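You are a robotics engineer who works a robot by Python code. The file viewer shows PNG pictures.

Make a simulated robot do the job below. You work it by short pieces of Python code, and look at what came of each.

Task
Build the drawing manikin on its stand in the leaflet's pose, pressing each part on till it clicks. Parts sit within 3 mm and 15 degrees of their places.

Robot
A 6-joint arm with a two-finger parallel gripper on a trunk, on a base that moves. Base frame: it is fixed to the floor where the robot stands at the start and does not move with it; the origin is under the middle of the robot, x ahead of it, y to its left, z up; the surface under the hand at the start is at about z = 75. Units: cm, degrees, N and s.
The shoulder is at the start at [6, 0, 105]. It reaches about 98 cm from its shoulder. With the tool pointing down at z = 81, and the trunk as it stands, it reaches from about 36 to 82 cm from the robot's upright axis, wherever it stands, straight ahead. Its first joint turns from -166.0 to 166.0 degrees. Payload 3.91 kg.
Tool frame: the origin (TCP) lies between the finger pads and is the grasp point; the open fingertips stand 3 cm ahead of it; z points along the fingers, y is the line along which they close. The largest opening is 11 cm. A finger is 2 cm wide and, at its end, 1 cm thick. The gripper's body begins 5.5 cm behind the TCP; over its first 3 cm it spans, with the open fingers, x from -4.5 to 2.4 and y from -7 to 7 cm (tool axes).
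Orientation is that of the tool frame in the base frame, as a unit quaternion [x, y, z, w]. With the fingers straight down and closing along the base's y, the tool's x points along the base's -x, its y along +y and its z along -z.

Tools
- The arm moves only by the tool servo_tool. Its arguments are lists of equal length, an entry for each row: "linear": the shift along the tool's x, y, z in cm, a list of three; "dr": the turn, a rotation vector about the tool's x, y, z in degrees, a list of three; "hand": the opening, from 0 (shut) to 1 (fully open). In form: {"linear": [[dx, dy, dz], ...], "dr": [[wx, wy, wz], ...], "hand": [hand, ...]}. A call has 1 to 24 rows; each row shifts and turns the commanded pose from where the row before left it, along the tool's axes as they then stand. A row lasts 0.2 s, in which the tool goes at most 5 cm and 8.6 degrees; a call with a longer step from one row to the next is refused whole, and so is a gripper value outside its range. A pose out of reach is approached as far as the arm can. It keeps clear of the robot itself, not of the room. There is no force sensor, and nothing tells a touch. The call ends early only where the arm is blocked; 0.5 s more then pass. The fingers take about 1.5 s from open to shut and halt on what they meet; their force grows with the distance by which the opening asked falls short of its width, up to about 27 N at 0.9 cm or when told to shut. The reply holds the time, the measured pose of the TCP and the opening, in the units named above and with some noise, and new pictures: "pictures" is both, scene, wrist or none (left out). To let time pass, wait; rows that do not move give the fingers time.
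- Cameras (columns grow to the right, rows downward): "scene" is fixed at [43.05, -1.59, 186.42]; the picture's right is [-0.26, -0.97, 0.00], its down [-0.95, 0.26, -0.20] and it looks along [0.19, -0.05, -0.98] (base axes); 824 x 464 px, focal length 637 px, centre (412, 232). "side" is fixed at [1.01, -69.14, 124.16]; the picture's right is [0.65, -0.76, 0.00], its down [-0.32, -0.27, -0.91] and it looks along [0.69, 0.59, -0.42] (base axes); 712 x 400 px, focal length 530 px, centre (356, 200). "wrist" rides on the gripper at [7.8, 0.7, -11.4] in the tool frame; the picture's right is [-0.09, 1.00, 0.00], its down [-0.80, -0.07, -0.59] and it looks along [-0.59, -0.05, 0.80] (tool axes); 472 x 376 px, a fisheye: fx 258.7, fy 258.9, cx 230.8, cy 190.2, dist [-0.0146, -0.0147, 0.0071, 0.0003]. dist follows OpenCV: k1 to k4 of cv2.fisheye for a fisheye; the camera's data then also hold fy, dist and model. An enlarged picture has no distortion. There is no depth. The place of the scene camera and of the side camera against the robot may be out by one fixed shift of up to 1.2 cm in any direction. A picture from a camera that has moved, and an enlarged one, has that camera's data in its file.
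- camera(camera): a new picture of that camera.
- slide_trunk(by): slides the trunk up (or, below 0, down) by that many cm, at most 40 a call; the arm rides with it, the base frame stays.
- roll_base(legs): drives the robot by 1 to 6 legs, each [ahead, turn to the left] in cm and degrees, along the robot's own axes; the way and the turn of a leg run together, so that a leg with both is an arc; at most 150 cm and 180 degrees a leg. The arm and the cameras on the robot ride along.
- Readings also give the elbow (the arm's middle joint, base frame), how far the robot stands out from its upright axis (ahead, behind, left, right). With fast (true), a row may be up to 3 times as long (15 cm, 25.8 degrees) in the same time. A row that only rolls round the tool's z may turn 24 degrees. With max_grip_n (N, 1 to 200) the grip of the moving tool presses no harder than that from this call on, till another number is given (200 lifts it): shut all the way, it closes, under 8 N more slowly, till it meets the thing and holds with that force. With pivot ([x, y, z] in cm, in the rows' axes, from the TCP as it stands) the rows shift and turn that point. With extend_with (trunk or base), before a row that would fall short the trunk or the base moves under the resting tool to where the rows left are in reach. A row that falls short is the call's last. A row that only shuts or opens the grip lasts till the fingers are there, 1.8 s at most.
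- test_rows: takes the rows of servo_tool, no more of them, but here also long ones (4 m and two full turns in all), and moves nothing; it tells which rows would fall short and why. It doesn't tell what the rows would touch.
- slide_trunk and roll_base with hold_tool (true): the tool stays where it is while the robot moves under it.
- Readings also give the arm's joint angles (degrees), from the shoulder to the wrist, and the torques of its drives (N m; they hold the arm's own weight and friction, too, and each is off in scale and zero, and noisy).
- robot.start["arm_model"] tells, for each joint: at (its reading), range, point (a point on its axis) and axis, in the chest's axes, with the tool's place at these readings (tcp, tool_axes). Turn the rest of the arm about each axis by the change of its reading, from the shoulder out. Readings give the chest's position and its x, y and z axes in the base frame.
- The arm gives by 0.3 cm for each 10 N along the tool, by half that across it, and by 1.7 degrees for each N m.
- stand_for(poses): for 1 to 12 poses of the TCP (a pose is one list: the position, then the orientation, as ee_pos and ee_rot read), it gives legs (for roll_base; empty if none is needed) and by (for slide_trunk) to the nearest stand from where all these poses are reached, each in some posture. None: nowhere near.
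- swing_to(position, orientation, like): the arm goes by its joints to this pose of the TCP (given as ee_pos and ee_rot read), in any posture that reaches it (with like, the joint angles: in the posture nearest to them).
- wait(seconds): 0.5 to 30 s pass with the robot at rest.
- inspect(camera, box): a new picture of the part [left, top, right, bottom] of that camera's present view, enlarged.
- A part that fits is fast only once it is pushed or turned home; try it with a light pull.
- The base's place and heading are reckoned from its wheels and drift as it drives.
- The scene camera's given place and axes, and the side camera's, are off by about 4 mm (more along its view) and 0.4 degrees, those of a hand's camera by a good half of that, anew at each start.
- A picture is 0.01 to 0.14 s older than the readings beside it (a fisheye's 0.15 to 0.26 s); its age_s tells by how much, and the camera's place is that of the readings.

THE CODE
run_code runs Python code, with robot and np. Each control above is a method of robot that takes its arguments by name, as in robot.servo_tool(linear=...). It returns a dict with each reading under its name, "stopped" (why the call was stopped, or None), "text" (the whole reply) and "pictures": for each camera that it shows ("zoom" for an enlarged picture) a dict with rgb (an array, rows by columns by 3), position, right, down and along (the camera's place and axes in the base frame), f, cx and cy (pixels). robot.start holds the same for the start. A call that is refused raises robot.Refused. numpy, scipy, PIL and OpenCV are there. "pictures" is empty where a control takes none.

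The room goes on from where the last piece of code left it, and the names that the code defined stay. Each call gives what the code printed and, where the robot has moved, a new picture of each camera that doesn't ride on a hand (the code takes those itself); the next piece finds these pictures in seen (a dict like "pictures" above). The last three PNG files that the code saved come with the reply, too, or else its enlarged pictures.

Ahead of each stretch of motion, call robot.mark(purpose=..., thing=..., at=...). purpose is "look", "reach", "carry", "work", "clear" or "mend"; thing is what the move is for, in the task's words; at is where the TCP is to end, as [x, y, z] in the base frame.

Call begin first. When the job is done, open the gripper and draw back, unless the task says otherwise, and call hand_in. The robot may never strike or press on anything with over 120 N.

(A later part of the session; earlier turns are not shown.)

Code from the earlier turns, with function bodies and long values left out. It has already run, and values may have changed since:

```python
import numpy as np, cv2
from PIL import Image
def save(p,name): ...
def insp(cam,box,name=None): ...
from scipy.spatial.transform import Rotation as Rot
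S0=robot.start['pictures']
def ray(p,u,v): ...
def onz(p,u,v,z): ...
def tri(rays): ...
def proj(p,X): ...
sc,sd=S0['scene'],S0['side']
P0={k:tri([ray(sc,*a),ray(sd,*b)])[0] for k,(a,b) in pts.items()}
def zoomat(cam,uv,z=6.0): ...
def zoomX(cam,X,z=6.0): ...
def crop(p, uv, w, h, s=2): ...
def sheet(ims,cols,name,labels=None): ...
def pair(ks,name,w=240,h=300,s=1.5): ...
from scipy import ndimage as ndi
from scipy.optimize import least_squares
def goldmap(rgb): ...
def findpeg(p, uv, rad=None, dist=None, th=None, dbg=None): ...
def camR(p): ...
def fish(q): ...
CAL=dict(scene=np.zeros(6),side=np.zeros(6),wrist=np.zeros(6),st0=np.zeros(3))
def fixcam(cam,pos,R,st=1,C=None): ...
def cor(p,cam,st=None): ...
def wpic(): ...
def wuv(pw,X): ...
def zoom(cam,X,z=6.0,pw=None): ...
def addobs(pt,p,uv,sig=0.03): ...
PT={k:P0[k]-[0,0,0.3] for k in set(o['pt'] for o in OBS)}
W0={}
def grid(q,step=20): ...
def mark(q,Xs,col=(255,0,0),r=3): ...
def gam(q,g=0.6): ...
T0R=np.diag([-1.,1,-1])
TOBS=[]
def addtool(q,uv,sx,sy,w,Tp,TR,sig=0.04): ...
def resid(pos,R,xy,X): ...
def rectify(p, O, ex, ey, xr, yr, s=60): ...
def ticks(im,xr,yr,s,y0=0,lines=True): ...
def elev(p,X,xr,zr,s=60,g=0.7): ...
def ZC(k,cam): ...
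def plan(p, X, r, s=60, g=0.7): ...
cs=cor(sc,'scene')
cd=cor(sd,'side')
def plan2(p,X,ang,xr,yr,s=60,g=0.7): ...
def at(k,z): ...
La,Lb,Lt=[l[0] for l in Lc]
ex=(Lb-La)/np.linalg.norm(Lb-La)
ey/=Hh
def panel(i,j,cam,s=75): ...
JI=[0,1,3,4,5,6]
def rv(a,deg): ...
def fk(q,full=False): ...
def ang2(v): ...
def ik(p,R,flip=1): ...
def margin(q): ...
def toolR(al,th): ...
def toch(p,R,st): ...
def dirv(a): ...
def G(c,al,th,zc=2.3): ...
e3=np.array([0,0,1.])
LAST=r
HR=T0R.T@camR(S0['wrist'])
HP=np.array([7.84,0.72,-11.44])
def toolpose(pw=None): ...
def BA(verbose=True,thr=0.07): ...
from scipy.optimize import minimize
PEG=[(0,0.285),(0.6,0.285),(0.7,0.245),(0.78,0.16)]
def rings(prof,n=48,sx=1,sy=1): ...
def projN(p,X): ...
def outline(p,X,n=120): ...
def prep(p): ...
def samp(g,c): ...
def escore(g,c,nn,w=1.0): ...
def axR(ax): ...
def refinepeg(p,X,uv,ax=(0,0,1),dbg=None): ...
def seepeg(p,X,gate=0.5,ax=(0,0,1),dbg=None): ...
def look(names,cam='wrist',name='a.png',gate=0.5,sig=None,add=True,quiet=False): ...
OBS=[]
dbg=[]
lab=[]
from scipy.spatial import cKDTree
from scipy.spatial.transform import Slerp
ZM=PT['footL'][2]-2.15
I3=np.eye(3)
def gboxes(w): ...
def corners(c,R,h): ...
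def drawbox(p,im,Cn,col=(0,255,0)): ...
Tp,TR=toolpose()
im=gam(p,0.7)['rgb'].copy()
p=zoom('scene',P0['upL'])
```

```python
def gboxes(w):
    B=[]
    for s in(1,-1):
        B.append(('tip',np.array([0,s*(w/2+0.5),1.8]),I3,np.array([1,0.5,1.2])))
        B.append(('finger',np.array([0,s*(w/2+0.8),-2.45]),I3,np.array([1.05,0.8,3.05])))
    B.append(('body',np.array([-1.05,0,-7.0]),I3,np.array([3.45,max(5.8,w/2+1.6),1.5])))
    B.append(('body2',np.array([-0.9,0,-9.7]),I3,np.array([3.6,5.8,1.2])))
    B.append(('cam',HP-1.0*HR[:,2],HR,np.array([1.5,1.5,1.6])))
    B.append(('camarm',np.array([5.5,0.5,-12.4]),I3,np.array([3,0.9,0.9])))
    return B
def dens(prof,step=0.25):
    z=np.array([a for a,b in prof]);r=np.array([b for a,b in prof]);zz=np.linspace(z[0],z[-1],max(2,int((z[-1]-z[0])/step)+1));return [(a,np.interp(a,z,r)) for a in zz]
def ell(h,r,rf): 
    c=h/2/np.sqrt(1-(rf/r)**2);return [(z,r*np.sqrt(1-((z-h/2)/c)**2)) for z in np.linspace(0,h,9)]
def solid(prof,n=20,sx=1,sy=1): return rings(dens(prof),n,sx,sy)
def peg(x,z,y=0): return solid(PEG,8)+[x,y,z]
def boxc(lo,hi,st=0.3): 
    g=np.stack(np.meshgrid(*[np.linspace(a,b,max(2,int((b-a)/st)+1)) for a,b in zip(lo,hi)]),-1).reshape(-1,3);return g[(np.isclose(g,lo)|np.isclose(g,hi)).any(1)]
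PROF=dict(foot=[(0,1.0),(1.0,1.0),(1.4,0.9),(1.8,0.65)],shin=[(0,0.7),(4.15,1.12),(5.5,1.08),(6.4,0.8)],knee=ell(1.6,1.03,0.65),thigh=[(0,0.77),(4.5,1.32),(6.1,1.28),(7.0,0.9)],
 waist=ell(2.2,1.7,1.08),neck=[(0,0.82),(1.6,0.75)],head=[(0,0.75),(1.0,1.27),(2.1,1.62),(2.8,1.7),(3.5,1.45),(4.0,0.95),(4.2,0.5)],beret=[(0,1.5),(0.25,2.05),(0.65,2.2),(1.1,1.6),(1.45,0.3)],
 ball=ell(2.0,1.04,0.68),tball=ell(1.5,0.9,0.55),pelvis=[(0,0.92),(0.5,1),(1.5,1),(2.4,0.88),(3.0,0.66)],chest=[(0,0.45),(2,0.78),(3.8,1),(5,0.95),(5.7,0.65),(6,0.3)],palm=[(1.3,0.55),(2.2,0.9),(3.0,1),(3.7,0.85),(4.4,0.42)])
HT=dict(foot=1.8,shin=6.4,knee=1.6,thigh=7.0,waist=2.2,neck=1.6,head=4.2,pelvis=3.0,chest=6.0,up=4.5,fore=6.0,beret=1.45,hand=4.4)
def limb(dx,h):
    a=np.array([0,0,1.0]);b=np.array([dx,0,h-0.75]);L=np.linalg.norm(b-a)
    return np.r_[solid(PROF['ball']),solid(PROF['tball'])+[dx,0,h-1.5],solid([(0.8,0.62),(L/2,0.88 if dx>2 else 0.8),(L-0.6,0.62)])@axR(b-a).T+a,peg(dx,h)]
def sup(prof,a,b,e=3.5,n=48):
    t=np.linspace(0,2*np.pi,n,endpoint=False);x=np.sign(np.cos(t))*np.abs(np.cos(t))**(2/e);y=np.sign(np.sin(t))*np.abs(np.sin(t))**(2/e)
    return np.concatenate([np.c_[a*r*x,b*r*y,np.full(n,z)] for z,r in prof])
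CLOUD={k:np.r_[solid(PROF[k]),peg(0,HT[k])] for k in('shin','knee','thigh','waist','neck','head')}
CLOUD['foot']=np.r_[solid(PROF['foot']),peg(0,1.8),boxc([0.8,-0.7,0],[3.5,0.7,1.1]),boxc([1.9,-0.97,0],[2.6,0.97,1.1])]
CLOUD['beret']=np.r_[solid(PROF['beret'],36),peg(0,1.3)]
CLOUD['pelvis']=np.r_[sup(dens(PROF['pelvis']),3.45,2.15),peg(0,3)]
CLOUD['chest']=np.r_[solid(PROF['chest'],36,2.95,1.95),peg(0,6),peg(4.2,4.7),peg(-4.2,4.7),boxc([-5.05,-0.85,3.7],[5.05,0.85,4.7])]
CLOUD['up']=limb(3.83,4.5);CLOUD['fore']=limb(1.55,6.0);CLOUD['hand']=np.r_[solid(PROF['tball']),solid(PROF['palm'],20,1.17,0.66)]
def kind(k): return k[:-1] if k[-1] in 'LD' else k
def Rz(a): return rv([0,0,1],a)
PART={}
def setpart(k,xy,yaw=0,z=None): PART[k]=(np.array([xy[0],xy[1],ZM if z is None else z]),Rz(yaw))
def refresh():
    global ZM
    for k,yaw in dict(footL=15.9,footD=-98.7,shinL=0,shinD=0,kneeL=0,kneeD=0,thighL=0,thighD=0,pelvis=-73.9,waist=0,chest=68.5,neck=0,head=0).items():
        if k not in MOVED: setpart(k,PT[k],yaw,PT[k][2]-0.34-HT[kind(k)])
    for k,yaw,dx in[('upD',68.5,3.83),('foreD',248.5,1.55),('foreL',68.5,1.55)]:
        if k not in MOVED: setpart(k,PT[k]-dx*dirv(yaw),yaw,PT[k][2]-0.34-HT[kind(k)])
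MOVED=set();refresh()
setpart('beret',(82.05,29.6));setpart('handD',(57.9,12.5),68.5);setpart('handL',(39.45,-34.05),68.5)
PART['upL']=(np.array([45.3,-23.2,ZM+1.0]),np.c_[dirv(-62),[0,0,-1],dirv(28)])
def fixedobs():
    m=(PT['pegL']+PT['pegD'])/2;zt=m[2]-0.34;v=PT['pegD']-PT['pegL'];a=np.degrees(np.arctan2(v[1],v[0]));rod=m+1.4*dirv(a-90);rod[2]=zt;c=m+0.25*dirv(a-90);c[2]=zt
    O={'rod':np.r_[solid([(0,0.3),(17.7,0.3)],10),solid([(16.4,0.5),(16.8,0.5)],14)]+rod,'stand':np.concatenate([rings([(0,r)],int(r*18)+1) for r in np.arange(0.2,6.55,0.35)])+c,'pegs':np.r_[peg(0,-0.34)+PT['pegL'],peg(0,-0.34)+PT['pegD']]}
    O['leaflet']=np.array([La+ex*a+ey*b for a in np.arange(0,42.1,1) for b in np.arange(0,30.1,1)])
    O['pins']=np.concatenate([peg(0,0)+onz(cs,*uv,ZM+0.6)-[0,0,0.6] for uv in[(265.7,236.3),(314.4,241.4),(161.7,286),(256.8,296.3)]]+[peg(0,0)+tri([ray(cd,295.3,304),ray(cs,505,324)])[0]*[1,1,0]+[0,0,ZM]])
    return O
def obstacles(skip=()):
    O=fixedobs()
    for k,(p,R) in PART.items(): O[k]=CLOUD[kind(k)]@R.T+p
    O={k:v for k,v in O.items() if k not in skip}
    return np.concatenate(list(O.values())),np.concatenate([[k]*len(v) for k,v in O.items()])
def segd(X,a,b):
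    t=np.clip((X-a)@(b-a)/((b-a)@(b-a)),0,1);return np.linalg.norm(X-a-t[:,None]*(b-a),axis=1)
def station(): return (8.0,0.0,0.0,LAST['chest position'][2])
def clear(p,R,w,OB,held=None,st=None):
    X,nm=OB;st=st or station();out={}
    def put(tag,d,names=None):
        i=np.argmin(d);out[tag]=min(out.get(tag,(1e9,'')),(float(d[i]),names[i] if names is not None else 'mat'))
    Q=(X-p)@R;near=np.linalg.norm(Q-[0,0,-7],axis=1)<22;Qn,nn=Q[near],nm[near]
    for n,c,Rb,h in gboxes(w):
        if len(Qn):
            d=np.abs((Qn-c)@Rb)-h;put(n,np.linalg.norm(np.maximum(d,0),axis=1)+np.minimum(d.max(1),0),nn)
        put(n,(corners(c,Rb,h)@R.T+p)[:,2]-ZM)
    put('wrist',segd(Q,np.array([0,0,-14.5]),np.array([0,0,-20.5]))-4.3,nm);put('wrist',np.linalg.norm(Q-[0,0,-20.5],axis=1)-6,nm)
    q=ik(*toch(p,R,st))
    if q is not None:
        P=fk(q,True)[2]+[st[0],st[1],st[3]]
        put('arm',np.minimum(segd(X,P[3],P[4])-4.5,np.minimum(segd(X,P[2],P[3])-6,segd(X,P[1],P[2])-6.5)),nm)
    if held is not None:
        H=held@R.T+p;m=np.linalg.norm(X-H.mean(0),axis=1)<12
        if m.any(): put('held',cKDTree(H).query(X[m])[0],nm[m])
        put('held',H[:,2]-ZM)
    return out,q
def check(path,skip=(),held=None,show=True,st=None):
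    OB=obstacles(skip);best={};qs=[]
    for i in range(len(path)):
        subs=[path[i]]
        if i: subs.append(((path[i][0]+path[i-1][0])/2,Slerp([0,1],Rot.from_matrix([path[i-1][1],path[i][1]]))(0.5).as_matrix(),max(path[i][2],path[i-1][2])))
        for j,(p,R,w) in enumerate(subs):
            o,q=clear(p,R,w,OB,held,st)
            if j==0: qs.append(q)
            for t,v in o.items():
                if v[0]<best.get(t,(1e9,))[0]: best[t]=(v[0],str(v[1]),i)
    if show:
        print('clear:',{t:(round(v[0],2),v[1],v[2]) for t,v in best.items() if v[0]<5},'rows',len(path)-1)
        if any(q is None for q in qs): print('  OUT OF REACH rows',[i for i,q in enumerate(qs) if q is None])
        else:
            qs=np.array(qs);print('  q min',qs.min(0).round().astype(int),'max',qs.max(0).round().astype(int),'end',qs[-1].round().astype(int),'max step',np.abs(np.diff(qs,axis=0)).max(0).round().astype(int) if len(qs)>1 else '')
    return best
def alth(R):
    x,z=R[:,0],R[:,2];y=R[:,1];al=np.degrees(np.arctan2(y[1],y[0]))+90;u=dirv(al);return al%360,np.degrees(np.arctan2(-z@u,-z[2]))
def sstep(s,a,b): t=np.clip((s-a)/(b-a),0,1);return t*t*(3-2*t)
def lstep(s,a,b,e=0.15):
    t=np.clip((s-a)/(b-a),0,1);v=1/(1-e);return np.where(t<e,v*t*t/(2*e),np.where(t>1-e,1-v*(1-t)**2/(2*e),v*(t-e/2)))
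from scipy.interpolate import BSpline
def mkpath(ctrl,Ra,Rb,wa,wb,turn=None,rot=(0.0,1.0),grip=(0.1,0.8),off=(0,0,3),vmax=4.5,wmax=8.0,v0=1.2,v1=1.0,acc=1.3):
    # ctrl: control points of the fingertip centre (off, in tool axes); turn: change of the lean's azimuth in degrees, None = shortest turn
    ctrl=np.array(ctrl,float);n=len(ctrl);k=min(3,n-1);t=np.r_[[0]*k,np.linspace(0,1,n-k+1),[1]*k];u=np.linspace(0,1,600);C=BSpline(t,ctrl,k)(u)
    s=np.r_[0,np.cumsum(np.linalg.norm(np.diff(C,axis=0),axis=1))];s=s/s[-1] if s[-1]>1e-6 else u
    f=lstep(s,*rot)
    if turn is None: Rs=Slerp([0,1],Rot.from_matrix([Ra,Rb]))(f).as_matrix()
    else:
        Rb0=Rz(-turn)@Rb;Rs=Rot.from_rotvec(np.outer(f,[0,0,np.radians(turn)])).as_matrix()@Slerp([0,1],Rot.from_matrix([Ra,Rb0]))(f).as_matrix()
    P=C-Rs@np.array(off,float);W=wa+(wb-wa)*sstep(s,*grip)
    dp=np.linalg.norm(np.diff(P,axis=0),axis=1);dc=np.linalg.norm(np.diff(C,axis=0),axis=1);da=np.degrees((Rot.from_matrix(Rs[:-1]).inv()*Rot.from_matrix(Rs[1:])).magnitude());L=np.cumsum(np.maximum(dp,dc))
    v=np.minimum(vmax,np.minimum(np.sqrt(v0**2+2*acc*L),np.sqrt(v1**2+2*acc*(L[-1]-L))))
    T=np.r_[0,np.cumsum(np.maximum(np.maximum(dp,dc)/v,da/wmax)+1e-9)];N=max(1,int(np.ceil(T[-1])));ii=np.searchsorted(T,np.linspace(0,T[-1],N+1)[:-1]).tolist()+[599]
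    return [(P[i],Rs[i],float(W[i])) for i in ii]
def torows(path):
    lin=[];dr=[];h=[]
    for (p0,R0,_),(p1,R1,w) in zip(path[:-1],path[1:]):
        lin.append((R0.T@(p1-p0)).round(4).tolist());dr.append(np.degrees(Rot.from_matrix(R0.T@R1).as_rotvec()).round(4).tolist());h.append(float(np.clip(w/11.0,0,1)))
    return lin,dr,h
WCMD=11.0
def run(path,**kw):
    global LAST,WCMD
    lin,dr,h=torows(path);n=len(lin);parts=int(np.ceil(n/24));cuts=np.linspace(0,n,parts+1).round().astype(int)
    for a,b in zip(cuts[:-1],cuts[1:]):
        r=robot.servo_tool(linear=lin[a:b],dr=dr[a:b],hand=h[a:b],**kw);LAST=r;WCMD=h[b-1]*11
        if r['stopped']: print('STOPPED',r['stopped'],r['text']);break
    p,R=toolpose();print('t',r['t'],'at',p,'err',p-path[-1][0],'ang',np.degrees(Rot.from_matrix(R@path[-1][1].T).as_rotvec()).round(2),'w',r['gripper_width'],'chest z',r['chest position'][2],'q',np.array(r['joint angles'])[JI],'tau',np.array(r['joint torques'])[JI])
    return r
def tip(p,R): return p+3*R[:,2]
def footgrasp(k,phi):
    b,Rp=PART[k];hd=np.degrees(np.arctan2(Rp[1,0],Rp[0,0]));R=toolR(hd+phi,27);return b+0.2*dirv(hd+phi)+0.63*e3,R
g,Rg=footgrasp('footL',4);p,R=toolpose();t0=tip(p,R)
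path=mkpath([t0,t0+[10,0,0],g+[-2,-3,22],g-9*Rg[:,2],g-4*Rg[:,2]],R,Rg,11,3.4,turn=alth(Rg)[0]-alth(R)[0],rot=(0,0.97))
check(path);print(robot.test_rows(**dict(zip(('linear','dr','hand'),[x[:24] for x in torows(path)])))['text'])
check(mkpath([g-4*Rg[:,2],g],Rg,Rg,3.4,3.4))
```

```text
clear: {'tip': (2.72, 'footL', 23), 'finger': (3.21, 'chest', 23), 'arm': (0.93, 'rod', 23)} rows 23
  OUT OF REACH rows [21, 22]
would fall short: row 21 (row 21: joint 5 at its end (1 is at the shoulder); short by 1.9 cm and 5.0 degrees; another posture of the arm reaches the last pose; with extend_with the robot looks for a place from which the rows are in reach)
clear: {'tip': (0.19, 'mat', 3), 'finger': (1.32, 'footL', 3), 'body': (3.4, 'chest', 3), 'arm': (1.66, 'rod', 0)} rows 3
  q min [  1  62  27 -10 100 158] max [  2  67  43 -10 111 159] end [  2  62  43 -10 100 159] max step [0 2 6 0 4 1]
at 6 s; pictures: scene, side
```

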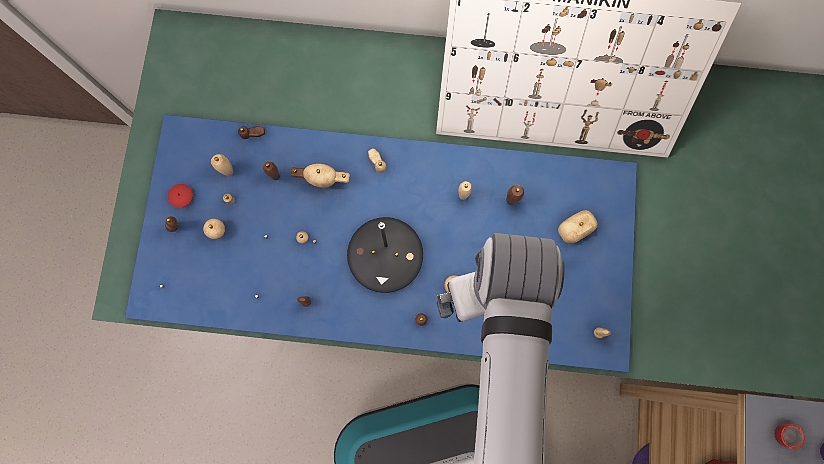

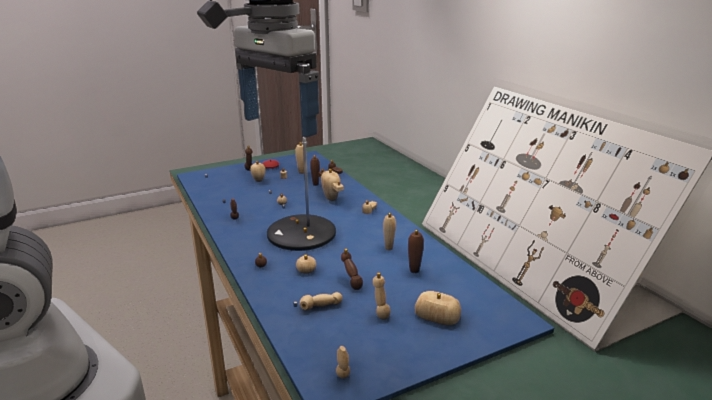

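```python
pre=g+4*e3-0.8*dirv(20)
path=mkpath([t0,t0+[10,0,0],g+[-6,-3,22],pre+[-3,0,7],pre],R,Rg,11,3.4,turn=alth(Rg)[0]-alth(R)[0],rot=(0,1.0))
check(path);print(robot.test_rows(**dict(zip(('linear','dr','hand'),[x[:24] for x in torows(path)])))['text'])
check(mkpath([pre,g+2*e3,g],Rg,Rg,3.4,3.4))
q=ik(*toch(g-3*Rg[:,2],Rg,station()));print(fk(q,True)[2]+[8,0,88])
```

```text
clear: {'tip': (2.23, 'footL', 23), 'finger': (2.7, 'chest', 23)} rows 23
  q min [  0  -5  44 -18  73 -22] max [ 22  59 104   0 103 158] end [  2  59  44 -10 103 158] max step [ 2  5  5  2  3 10]
every row is in reach
clear: {'tip': (0.19, 'mat', 3), 'finger': (1.32, 'footL', 3), 'body': (3.4, 'chest', 3), 'arm': (3.08, 'rod', 3)} rows 3
  q min [  2  59  43 -10 100 158] max [  2  62  44 -10 103 159] end [  2  62  43 -10 100 159] max step [0 1 1 0 1 0]
[[ 13.99    0.     72.02 ]
 [ 13.99    0.001  88.02 ]
 [ 51.102  -1.062 103.37 ]
 [ 63.52   -1.419 103.929]
 [ 87.792  -2.108  97.366]
 [ 84.803  -3.189  91.129]]
at 6 s; pictures: scene, side
```

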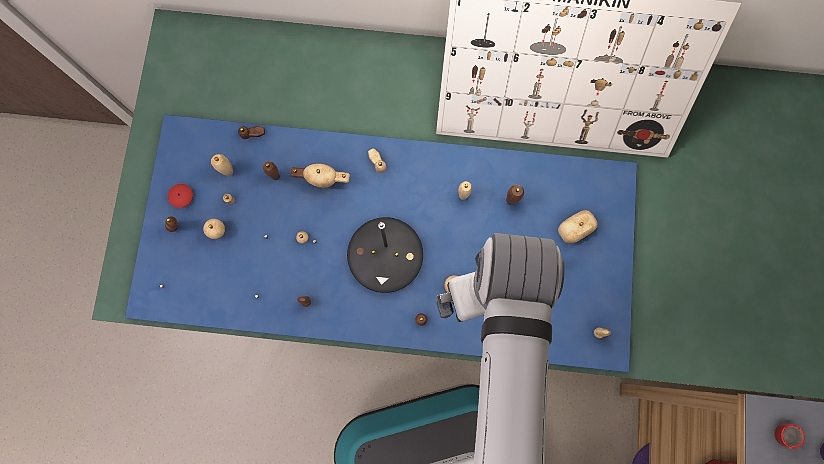

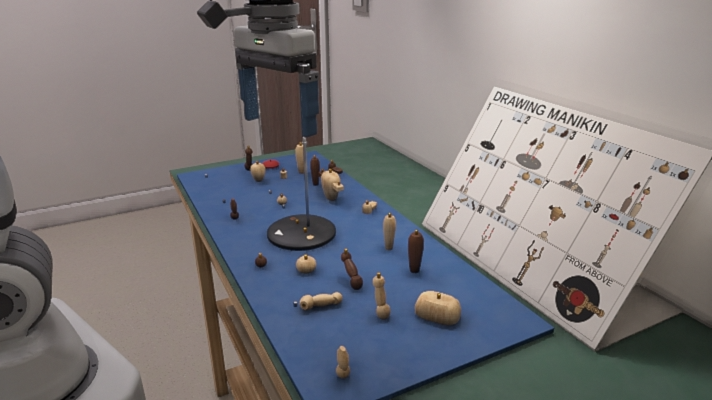

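```python
robot.mark(purpose='reach',thing='light foot',at=(g-3*Rg[:,2]).round(2).tolist())
run(path)
look(list(PT));E=BA()
def wfull(name):
    Image.fromarray(wpic()['rgb']).resize((944,752),Image.BICUBIC).save(name)
wfull('b.png')
```

```text
t 11.6 at [78.132 -5.709 83.008] err [-0.158 -0.162 -0.042] ang [ 0.05 -0.03 -0.07] w 3.43 chest z 87.95 q [  2.1  59.1  43.1  -9.9 103.  158.1] tau [ -1.06 -21.43  -5.46  -0.15   0.6    0.07]
shL wrist d=15 off [0.188 0.278] vs colour [0.005 0.011] 0.6
kneeL wrist d=21 off [0.351 0.225] vs colour [-0.009  0.027] 0.53
pegD wrist d=29 off [0.16 0.17] vs colour [-0.004  0.009] 0.44
chest wrist d=12 off [0.309 0.275] vs colour [-0.002  0.02 ] 0.57
scene [ 0.482 -0.433 -1.375] [0.005 0.237 0.197] rms 0.007
side [ 0.691 -0.16   0.026] [ 0.013 -0.39  -0.019] rms 0.005
wrist [ 0.006  0.011 -0.451] [-0.119 -0.118  0.009] rms 0.012
st0 [-0.036 -0.104] 0.151 fing [ 0.965  3.006  0.037  0.024 -0.015]
at 12 s; pictures: scene, side, a.png, b.png
```

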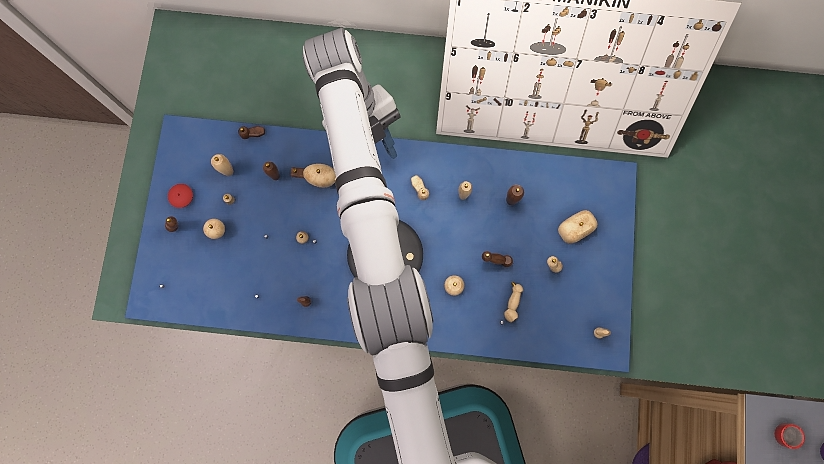

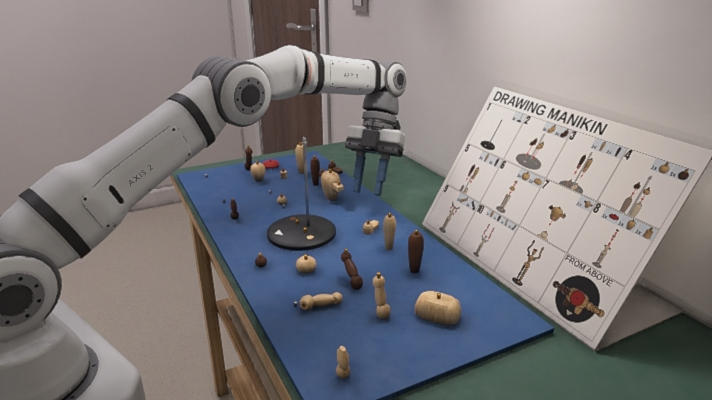

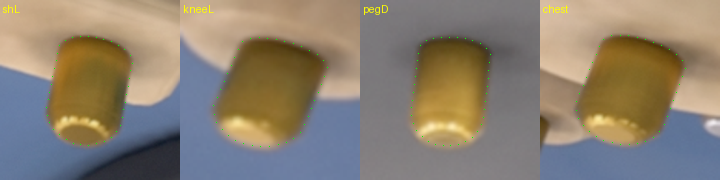

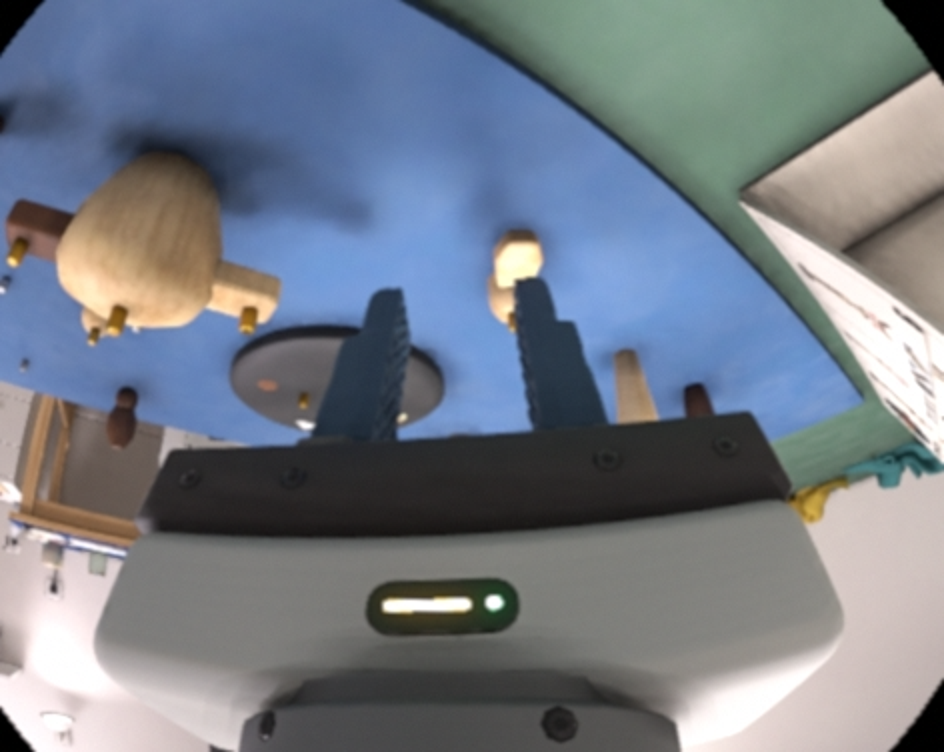

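```python
cs=cor(sc,'scene');cd=cor(sd,'side')
def retire(k):
    n=k+'#%d'%len(PT)
    for o in OBS:
        if o['pt']==k: o['pt']=n
    PT[n]=PT[k].copy()
def live(): return [k for k in PT if '#' not in k]
retire('footL')
PT['footL']=onz(cs,424.3,193,PT['footL'][2]);print(PT['footL'],proj(cd,PT['footL']))
look(['footL'],'scene',name=None,gate=0.8);look(['footL'],'side',name=None,gate=0.8)
E=BA(False);print(PT['footL'])
look([k for k in live() if k!='footL'],'scene',name=None,add=False)
c=plan2(zoom('scene',at('footL',77)),at('footL',76.8),16,(-4,7),(-4,4),70);sheet([c,gam(zoom('side',PT['footL']))['rgb']],2,'a.png')
ZM=PT['footL'][2]-2.15;print(ZM)
```

```text
[ 70.263 -11.956  78.057] [367.42  223.549]
footL scene d=110 off [-0.119 -0.229] vs colour [-0.001  0.031] 0.69
footL side d=100 off [ 0.128 -0.224] vs colour [-0.003 -0.011] 0.62
[ 70.501 -11.903  78.194]
shinD scene d=107 off [0.001 0.002] vs colour [0.03  0.042] 0.4
kneeL scene d=109 off [-0.001 -0.005] vs colour [0.027 0.023] 0.59
shD scene d=108 off [-0.008  0.007] vs colour [0.015 0.041] 0.36
thighD scene d=105 off [-0.003  0.004] vs colour [-0.006  0.017] 0.45
shinL scene d=106 off [0.001 0.003] vs colour [0.008 0.   ] 0.67
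chest scene d=107 off [-0.016 -0.001] vs colour [-0.004 -0.01 ] 0.58
foreD scene d=105 off [0.03  0.005] vs colour [0.057 0.033] 0.39
upD scene d=106 off [0.004 0.074] vs colour [-0.019  0.129] 0.42
pelvis scene d=108 off [0.001 0.003] vs colour [ 0.008 -0.007] 0.58
head scene d=107 off [ 0.002 -0.006] vs colour [-0.016 -0.01 ] 0.65
foreL scene d=104 off [-0.003 -0.007] vs colour [-0.003  0.003] 0.63
thighL scene d=106 off [-0.    -0.004] vs colour [-0.021 -0.019] 0.65
waist scene d=107 off [ 0.01  -0.004] vs colour [-0.013  0.033] 0.66
neck scene d=110 off [ 0.003 -0.002] vs colour [-0.014 -0.01 ] 0.62
footD scene d=113 off [-0.001  0.002] vs colour [0.018 0.039] 0.4
76.044032070032
at 12 s; pictures: a.png
```

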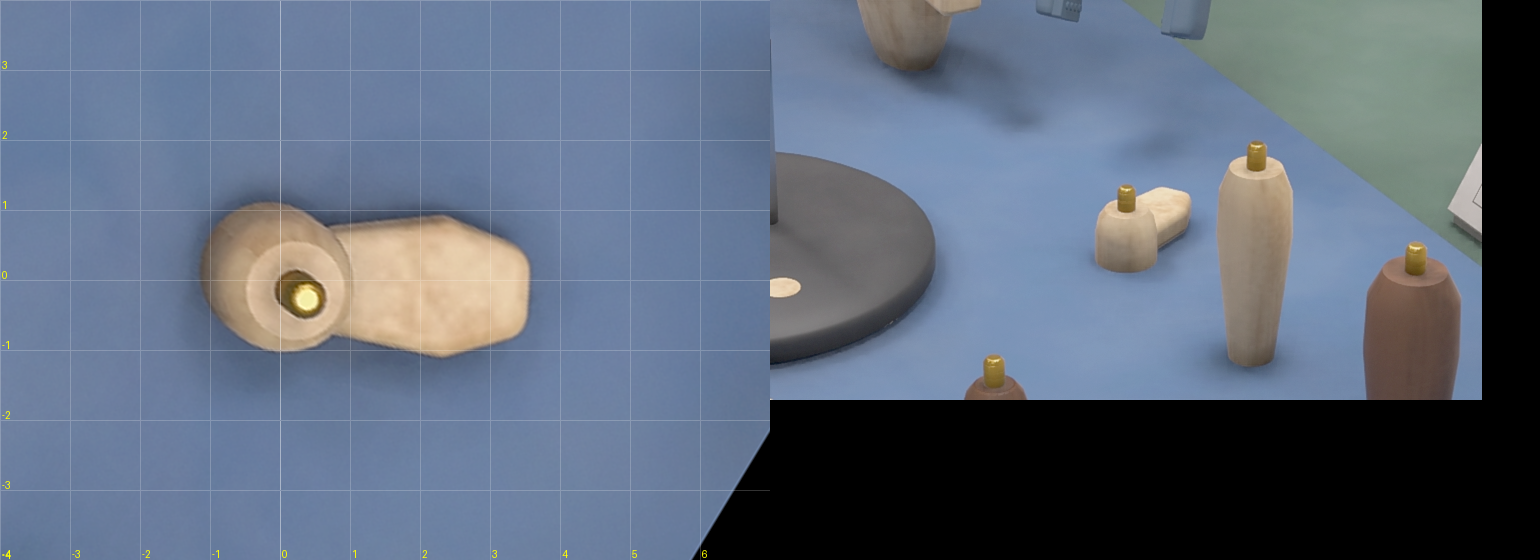

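```python
def fcorn(Tp,TR,w,sx,sy):
    F=CAL['fing'];return Tp+TR@[sx*F[0]+F[3],sy*(w/2+F[2])+F[4],F[1]]
def fingview(name='a.png',cams=('side','scene','wrist')):
    Tp,TR=toolpose();w=LAST['gripper_width'];ims=[];Q=[]
    for cam in cams:
        c=Tp+TR@[0,0,2.8];p=zoom(cam,c,6 if cam!='wrist' else 5);s=p['f']/((c-p['position'])@p['along'])
        W=int((w+3)*s);q=crop(p,proj(p,c),W,int(W*0.6),700/W);Q.append(q)
        ims.append(gam(mark(q,[fcorn(Tp,TR,w,a,b) for a in(1,-1) for b in(1,-1)]))['rgb'])
        print(cam,{(a,b):proj(q,fcorn(Tp,TR,w,a,b)).round(1).tolist() for a in(1,-1) for b in(1,-1)})
    sheet(ims,2,name);return Q,Tp,TR,w
FV=fingview()
```

```text
side {(1, 1): [556.7, 267.3], (1, -1): [201.3, 211.5], (-1, 1): [494.9, 252.0], (-1, -1): [134.1, 195.5]}
scene {(1, 1): [459.7, 59.5], (1, -1): [147.8, 268.5], (-1, 1): [563.6, 175.8], (-1, -1): [248.8, 387.4]}
wrist {(1, 1): [534.7, 85.5], (1, -1): [145.1, 117.9], (-1, 1): [540.9, 271.5], (-1, -1): [176.8, 299.8]}
at 12 s; pictures: a.png
```

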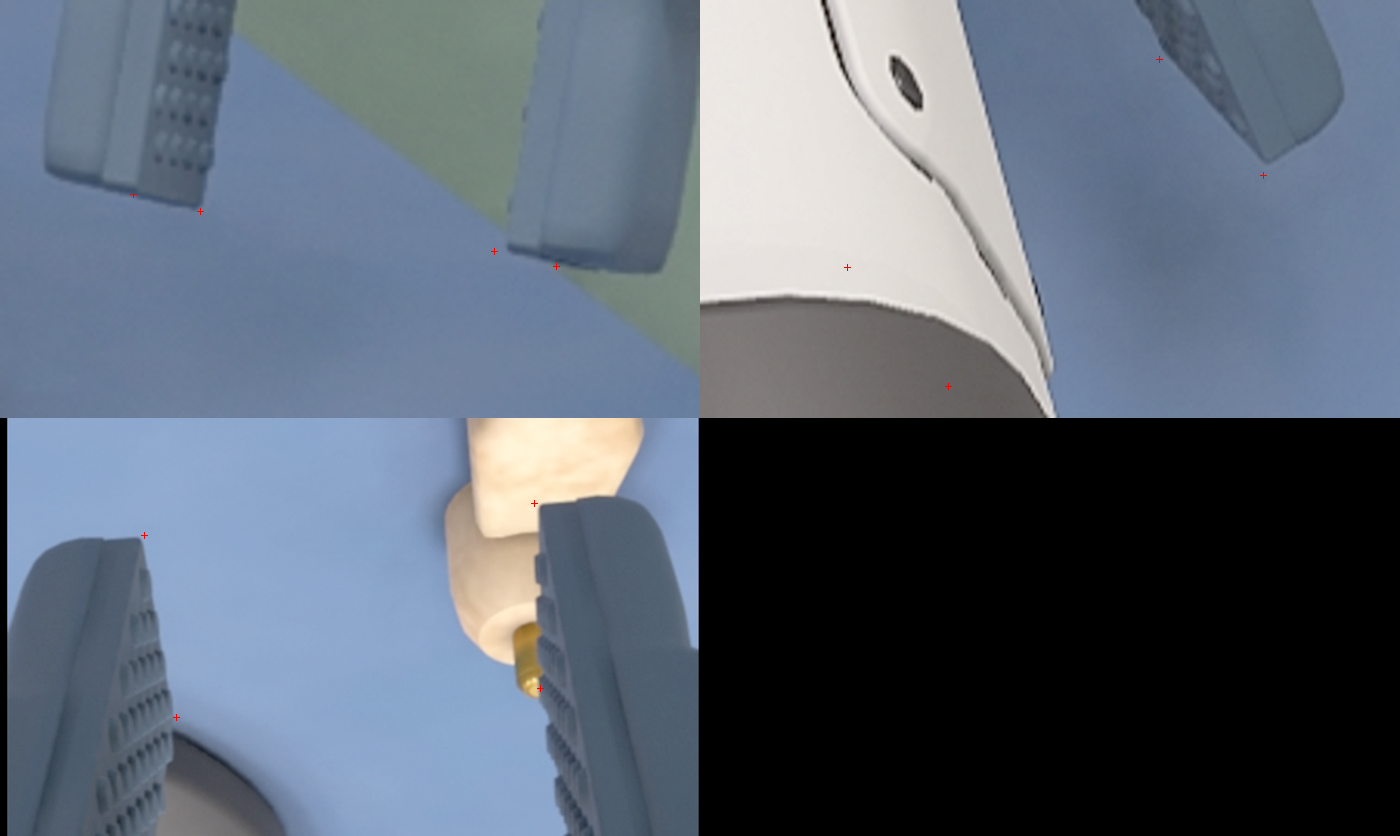

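```python
Q,Tp,TR,w=FV
for i,uv,sx,sy in [(0,(202,209),1,-1),(0,(137,196),-1,-1),(0,(506,249),-1,1),(1,(568,165),-1,1),(2,(539,86),1,1),(2,(141,120),1,-1)]:
    addtool(Q[i],uv,sx,sy,w,Tp,TR,0.03)
look(['shD'],gate=0.5,name=None)
E=BA(thr=0.04);print(E[-6:])
def refresh():
    global ZM,cs,cd
    cs=cor(sc,'scene');cd=cor(sd,'side')
    for k,yaw in YAW.items():
        if k not in MOVED: setpart(k,PT[k],yaw,PT[k][2]-0.34-HT[kind(k)])
    for k,yaw,dx in[('upD',68.5,3.83),('foreD',248.5,1.55),('foreL',68.5,1.55)]:
        if k not in MOVED: setpart(k,PT[k]-dx*dirv(yaw),yaw,PT[k][2]-0.34-HT[kind(k)])
YAW=dict(footL=14.9,footD=-98.7,shinL=0,shinD=0,kneeL=0,kneeD=0,thighL=0,thighD=0,pelvis=-73.9,waist=0,chest=68.5,neck=0,head=0)
refresh();print({k:round(v[0][2],2) for k,v in PART.items()})
ZM=PART['footL'][0][2]
g,Rg=footgrasp('footL',4);p,R=toolpose();t0=tip(p,R);print(g)
pre=g+1.8*e3+0.5*dirv(19)
path=mkpath([t0,(t0+pre)/2+1.8*e3,pre+1.5*e3,pre],R,Rg,3.4,3.4);check(path)
check(mkpath([pre,g],Rg,Rg,3.4,3.4))
```

```text
shD wrist d=11 off [ 0.014 -0.015] vs colour [0.001 0.009] 0.51
scene [ 0.415 -0.438 -1.276] [0.008 0.219 0.179] rms 0.007
side [ 0.643 -0.208  0.079] [-0.009 -0.411 -0.017] rms 0.006
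wrist [ 0.012  0.011 -0.502] [-0.081 -0.113 -0.01 ] rms 0.012
st0 [-0.044 -0.1  ] 0.147 fing [ 0.954  3.002  0.073  0.047 -0.002]
[[ 0.011 -0.002]
 [-0.002 -0.028]
 [-0.014  0.015]
 [-0.001  0.022]
 [-0.     0.002]
 [ 0.012 -0.008]]
{'footL': np.float64(76.03), 'footD': np.float64(75.88), 'shinL': np.float64(75.9), 'shinD': np.float64(75.88), 'kneeL': np.float64(75.89), 'kneeD': np.float64(75.94), 'thighL': np.float64(75.85), 'thighD': np.float64(75.91), 'pelvis': np.float64(75.94), 'waist': np.float64(75.92), 'chest': np.float64(75.9), 'neck': np.float64(75.87), 'head': np.float64(75.87), 'upD': np.float64(75.85), 'foreD': np.float64(75.85), 'foreL': np.float64(75.91), 'beret': np.float64(75.74), 'handD': np.float64(75.74), 'handL': np.float64(75.74), 'upL': np.float64(76.74)}
[ 70.667 -11.819  76.662]
clear: {'tip': (1.09, 'footL', 4), 'finger': (2.68, 'chest', 0)} rows 4
  q min [  2  49  45 -11  90 157] max [  7  58  66 -10 102 158] end [  7  49  66 -11  90 157] max step [2 4 8 1 4 1]
clear: {'tip': (0.18, 'mat', 2), 'finger': (1.32, 'footL', 2)} rows 2
  q min [  7  49  66 -12  87 157] max [  7  49  68 -11  90 157] end [  7  49  68 -12  87 157] max step [0 0 1 0 1 0]
at 12 s; pictures: 215_zoom.png
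```

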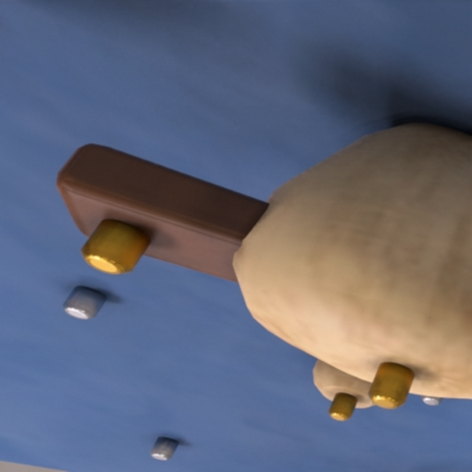

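```python
ZM=75.9
robot.mark(purpose='reach',thing='light foot',at=(g-3*Rg[:,2]).round(2).tolist())
run(path)
old=PT['footL'].copy();retire('footL')
look(['footL'],'scene',name=None,gate=0.8);look(['footL'],'side',name=None,gate=0.8);look(live(),gate=0.6)
E=BA(thr=0.05);print(PT['footL'],PT['footL']-old);refresh();print({k:round(float(v[0][2]),2) for k,v in PART.items()});wfull('b.png')
```

```text
t 13.1 at [ 72.335 -11.208  81.121] err [-0.093  0.008 -0.014] ang [0.22 0.09 0.19] w 3.43 chest z 87.95 q [  6.9  49.3  65.3 -11.4  90.  156.5] tau [ -0.75 -18.86  -5.49  -0.2    0.8    0.06]
footL scene d=111 off [0.554 0.392] vs colour [0.002 0.024] 0.63
footL side d=101 off [-0.014  0.428] vs colour [-0.007 -0.001] 0.57
pegD wrist d=22 off [0.044 0.084] vs colour [ 0.001 -0.003] 0.45
footL wrist d=17 off [0.23 0.29] vs colour [0.001 0.012] 0.65
pegL wrist d=24 off [0.013 0.046] vs colour [-0.004  0.005] 0.47
scene [ 0.415 -0.489 -1.23 ] [-0.008  0.195  0.237] rms 0.008
side [ 0.59  -0.101  0.136] [-0.042 -0.346 -0.015] rms 0.006
wrist [ 0.045 -0.007 -0.522] [-0.098 -0.167  0.016] rms 0.016
st0 [-0.043 -0.088] 0.146 fing [0.963 3.001 0.075 0.054 0.011]
   60 pegD wrist [0.012 0.059]
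   72 tool side [0.049 0.024]
[ 69.935 -12.318  78.076] [-0.542 -0.434 -0.096]
{'footL': 75.94, 'footD': 75.85, 'shinL': 75.93, 'shinD': 75.87, 'kneeL': 75.87, 'kneeD': 75.95, 'thighL': 75.82, 'thighD': 75.94, 'pelvis': 75.98, 'waist': 75.94, 'chest': 75.88, 'neck': 75.85, 'head': 75.84, 'upD': 75.88, 'foreD': 75.82, 'foreL': 75.94, 'beret': 75.74, 'handD': 75.74, 'handL': 75.74, 'upL': 76.74}
at 13 s; pictures: scene, side, a.png, b.png
```

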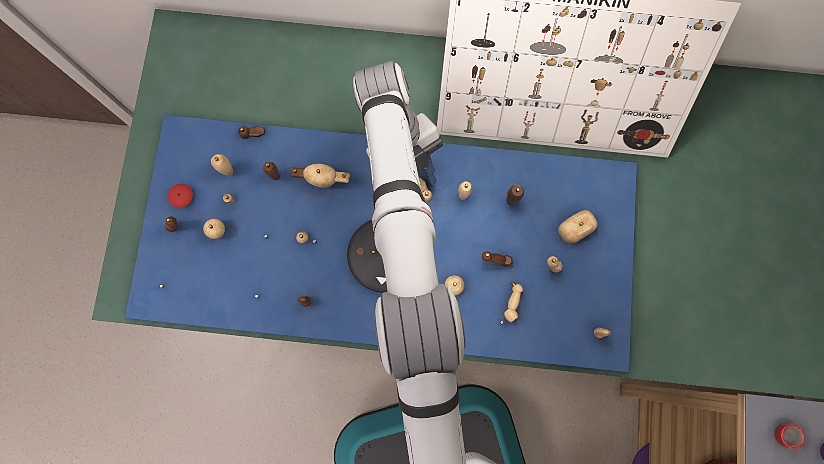

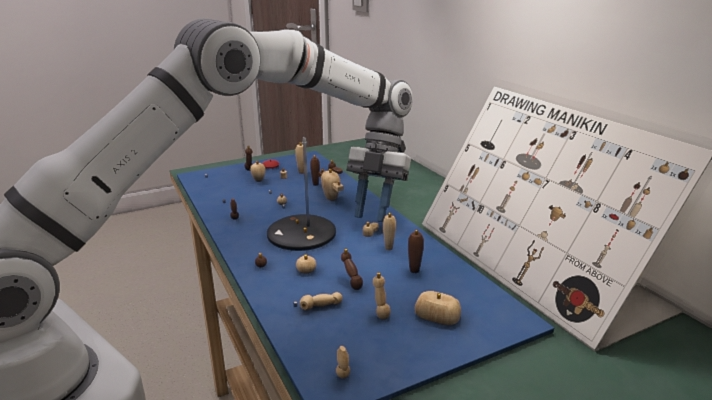

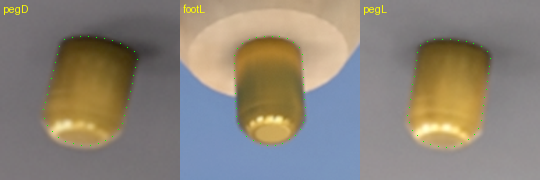

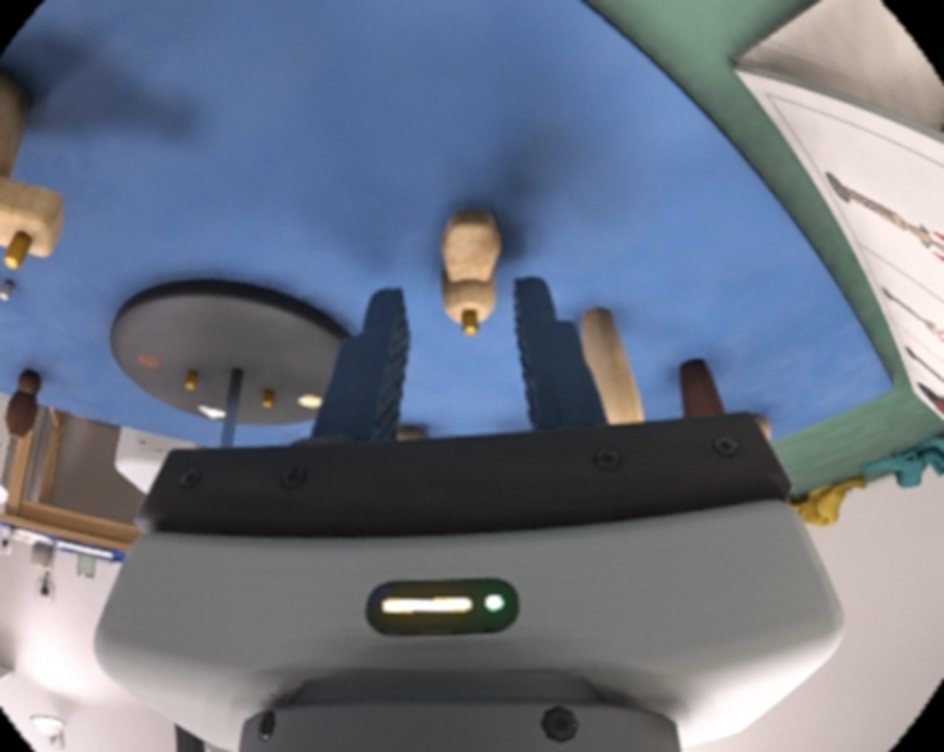

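```python
LEVEL=[('footL','footD'),('shinL','shinD'),('kneeL','kneeD'),('thighL','thighD'),('foreL','foreD'),('pegL','pegD'),('shL','shD')]
_retire=retire
def retire(k):
    global LEVEL
    n=k+'#%d'%len(PT);_retire(k);LEVEL=[tuple(n if a==k else a for a in pr) for pr in LEVEL]
CAL['fs']=np.zeros(3)
def BA(verbose=True,thr=0.06,fsig=1e-5,keep=True):
    names=sorted(set(o['pt'] for o in OBS));ix={n:i for i,n in enumerate(names)}
    def unpack(v): return dict(scene=v[0:6],side=v[6:12],wrist=v[12:18],st0=v[18:21],fing=v[21:26],fs=v[26:29]),v[29:].reshape(-1,3)
    PP=np.array([PT[n] for n in names])
    v0=np.r_[CAL['scene'],CAL['side'],CAL['wrist'],CAL['st0'],CAL['fing'],CAL['fs'],PP.ravel()]
    AL=OBS+TOBS;n=len(OBS)
    pos=np.array([o['pos'] for o in AL]);RR=np.array([o['R'] for o in AL]);ci=np.array([['scene','side','wrist'].index(o['cam']) for o in AL]);s0=np.array([o['st']==0 for o in AL])
    xy=np.array([o['xy'] for o in AL]);sig=np.array([o['sig'] for o in AL]);pi=np.array([ix[o['pt']] for o in OBS])
    Tp=np.array([o['Tp'] for o in TOBS]);TR=np.array([o['TR'] for o in TOBS]);sx=np.array([o['sx'] for o in TOBS]);sy=np.array([o['sy'] for o in TOBS]);ww=np.array([o['w'] for o in TOBS])
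    lv=np.array([(ix[a],ix[b]) for a,b in LEVEL])
    def f(v):
        C,P=unpack(v);cc=v[:18].reshape(3,6);dR=Rot.from_rotvec(cc[:,3:]).as_matrix()
        d=np.c_[xy/(1+C['fs'][ci])[:,None],np.ones(len(xy))];d/=np.linalg.norm(d,axis=1)[:,None]
        e1=np.cross([0,1,0],d);e1/=np.linalg.norm(e1,axis=1)[:,None];e2=np.cross(d,e1)
        R2=RR@dR[ci];p2=pos+np.where((ci==2)[:,None],np.einsum('nij,nj->ni',RR,cc[ci,:3]),cc[ci,:3])
        Rz_=Rot.from_rotvec([0,0,C['st0'][2]]).as_matrix();t=np.r_[C['st0'][:2],0];m=s0&(ci==2)
        p2[m]=p2[m]@Rz_.T+t;R2[m]=Rz_@R2[m]
        F=C['fing'];XT=Tp+np.einsum('nij,nj->ni',TR,np.c_[sx*F[0]+F[3],sy*(ww/2+F[2])+F[4],np.full(len(sx),F[1])]);XT[s0[n:]]=XT[s0[n:]]@Rz_.T+t
        q=np.einsum('nji,nj->ni',R2,np.r_[P[pi],XT]-p2)
        r=np.c_[(q*e1).sum(1),(q*e2).sum(1)]/sig[:,None]
        return np.concatenate([r.ravel(),(C['scene'][:3]-C['side'][:3])/0.8,(C['scene'][:3]+C['side'][:3])/2/1.2,C['scene'][3:]/0.006,C['side'][3:]/0.006,C['wrist'][:3]/[0.2,0.2,0.5],C['wrist'][3:]/0.0035,C['st0']/np.array([0.3,0.3,0.005]),(F-[0.97,3,0.06,0,0])/0.06,C['fs']/fsig,(P[lv[:,0],2]-P[lv[:,1],2])/0.03,(P-PP).ravel()/30])
    s=least_squares(f,v0,loss='soft_l1',f_scale=2.0,x_scale='jac')
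    C,P=unpack(s.x)
    if keep:
        CAL.update({k:v.copy() for k,v in C.items()})
        for nm in names: PT[nm]=P[ix[nm]].copy()
    r=f(s.x);E=r[:2*len(AL)].reshape(-1,2)*sig[:,None]
    if verbose:
        for k in('scene','side','wrist'): print(k,C[k][:3],np.degrees(C[k][3:]),'rms',np.sqrt(np.mean(E[:n][ci[:n]==['scene','side','wrist'].index(k)]**2)).round(3))
        print('st0',C['st0'][:2],np.degrees(C['st0'][2]).round(3),'fing',C['fing'],'fs%',C['fs']*100,'cost',round(s.cost,1),'pegL',P[ix['pegL']])
        for i,o in enumerate(AL):
            if np.hypot(*E[i])>thr: print('  ',i,o.get('pt','tool'),o['cam'],E[i])
    return E
E=BA(fsig=0.01,keep=False,thr=0.045);E=BA(thr=0.045);refresh();print({k:round(float(v[0][2]),2) for k,v in PART.items()})
```

```text
scene [ 0.241 -0.405 -0.374] [0.001 0.199 0.254] rms 0.008
side [ 0.372 -0.335  0.113] [ 0.046 -0.363  0.018] rms 0.007
wrist [ 0.022 -0.008 -0.597] [-0.099 -0.13   0.058] rms 0.017
st0 [-0.063 -0.075] 0.132 fing [0.962 2.987 0.083 0.082 0.003] fs% [ 0.629  0.085 -0.024] cost 18.6 pegL [61.088 -4.461 77.657]
   60 pegD wrist [0.004 0.054]
   72 tool side [0.045 0.002]
scene [ 0.336 -0.46  -1.008] [0.011 0.184 0.257] rms 0.008
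side [ 0.398 -0.29   0.088] [ 0.048 -0.354  0.014] rms 0.007
wrist [ 0.02  -0.012 -0.615] [-0.103 -0.125  0.06 ] rms 0.016
st0 [-0.065 -0.077] 0.134 fing [0.962 2.985 0.084 0.088 0.002] fs% [ 0.  0. -0.] cost 19.1 pegL [61.088 -4.457 77.654]
   60 pegD wrist [0.002 0.052]
   72 tool side [0.046 0.001]
{'footL': 75.92, 'footD': 75.91, 'shinL': 75.9, 'shinD': 75.9, 'kneeL': 75.88, 'kneeD': 75.9, 'thighL': 75.88, 'thighD': 75.89, 'pelvis': 75.91, 'waist': 75.9, 'chest': 75.9, 'neck': 75.89, 'head': 75.88, 'upD': 75.84, 'foreD': 75.88, 'foreL': 75.88, 'beret': 75.74, 'handD': 75.74, 'handL': 75.74, 'upL': 76.74}
at 13 s; pictures: none, as the robot has not moved
```

```python
c=plan2(zoom('wrist',at('footL',77)+1.5*dirv(15),4),at('footL',77.0),15,(-2,5),(-2.5,2.5),80);Image.fromarray(c).save('a.png')
YAW['footL']=15.3;refresh()
g,Rg=footgrasp('footL',4);p,R=toolpose();t0=tip(p,R);print(g,t0)
path=mkpath([t0,g+0.9*e3,g],R,Rg,3.4,3.4);path.append(path[-1]);check(path)
run(path);look(['footL'],add=False,name=None);look(['footL'],'side',add=False,name=None)
save(gam(zoom('side',g)),'b.png');save(zoom('wrist',g,4),'c.png')
```

```text
[ 70.142 -12.24   76.547] [ 71.044 -11.643  78.448]
clear: {'tip': (0.19, 'mat', 2), 'finger': (1.32, 'footL', 2), 'body': (4.61, 'shinL', 2)} rows 3
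  q min [  7  48  66 -12  86 156] max [  8  49  70 -11  90 157] end [  8  48  70 -12  86 157] max step [0 0 2 0 2 0]
t 13.9 at [ 71.494 -11.786  79.317] err [0.067 0.004 0.097] ang [ 0.13  0.09 -0.22] w 3.43 chest z 87.95 q [  7.5  49.1  68.6 -11.7  86.9 156.6] tau [ -0.79 -18.97  -5.62  -0.16   0.65   0.09]
footL wrist d=17 off [ 0.009 -0.141] vs colour [0.    0.007] 0.63
footL side d=100 off [0.003 0.022] vs colour [-0.004 -0.001] 0.55
at 14 s; pictures: scene, side, a.png, b.png, c.png
```

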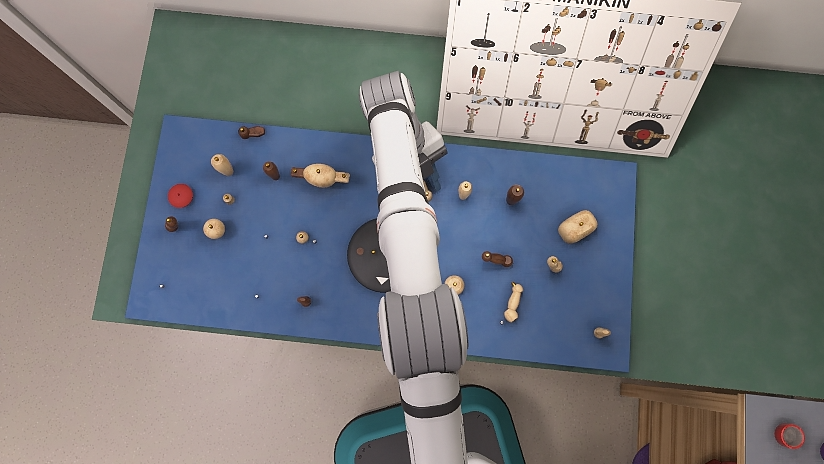

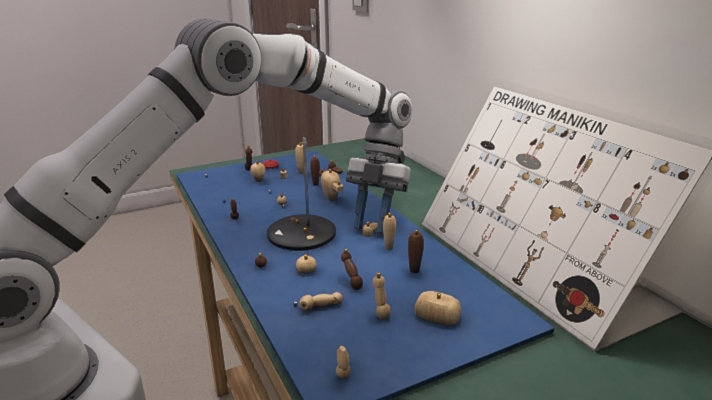

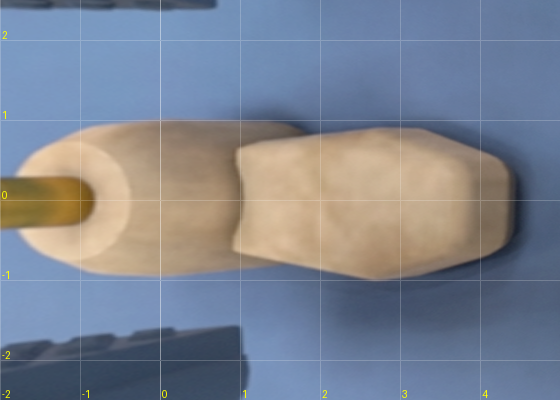

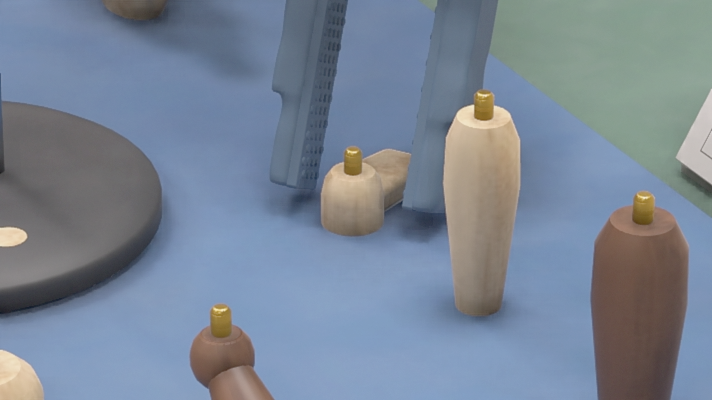

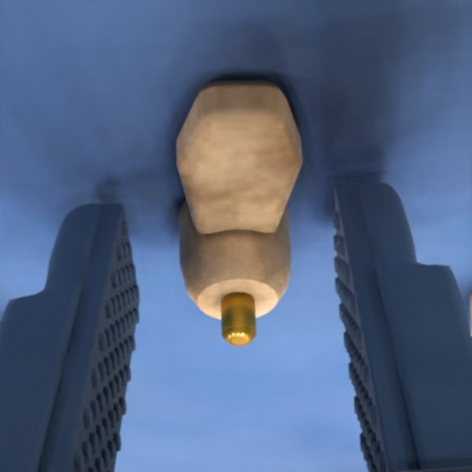

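```python
print(toolpose()[0]);look(['footL'],add=False,name=None)
LAST=robot.wait(seconds=0.5);print(LAST['t'],toolpose()[0]);o=look(['footL','pegL','pegD'],add=False,name='a.png')
```

```text
[ 71.494 -11.786  79.317]
footL wrist d=17 off [ 0.009 -0.141] vs colour [0.001 0.007] 0.64
14.4 [ 71.5   -11.771  79.34 ]
footL wrist d=17 off [-0.049  0.082] vs colour [0.    0.006] 0.62
pegL wrist d=22 off [-0.054  0.075] vs colour [-0.003 -0.   ] 0.47
pegD wrist d=20 off [-0.054  0.091] vs colour [-0.001 -0.004] 0.45
at 14 s; pictures: scene, side, a.png
```

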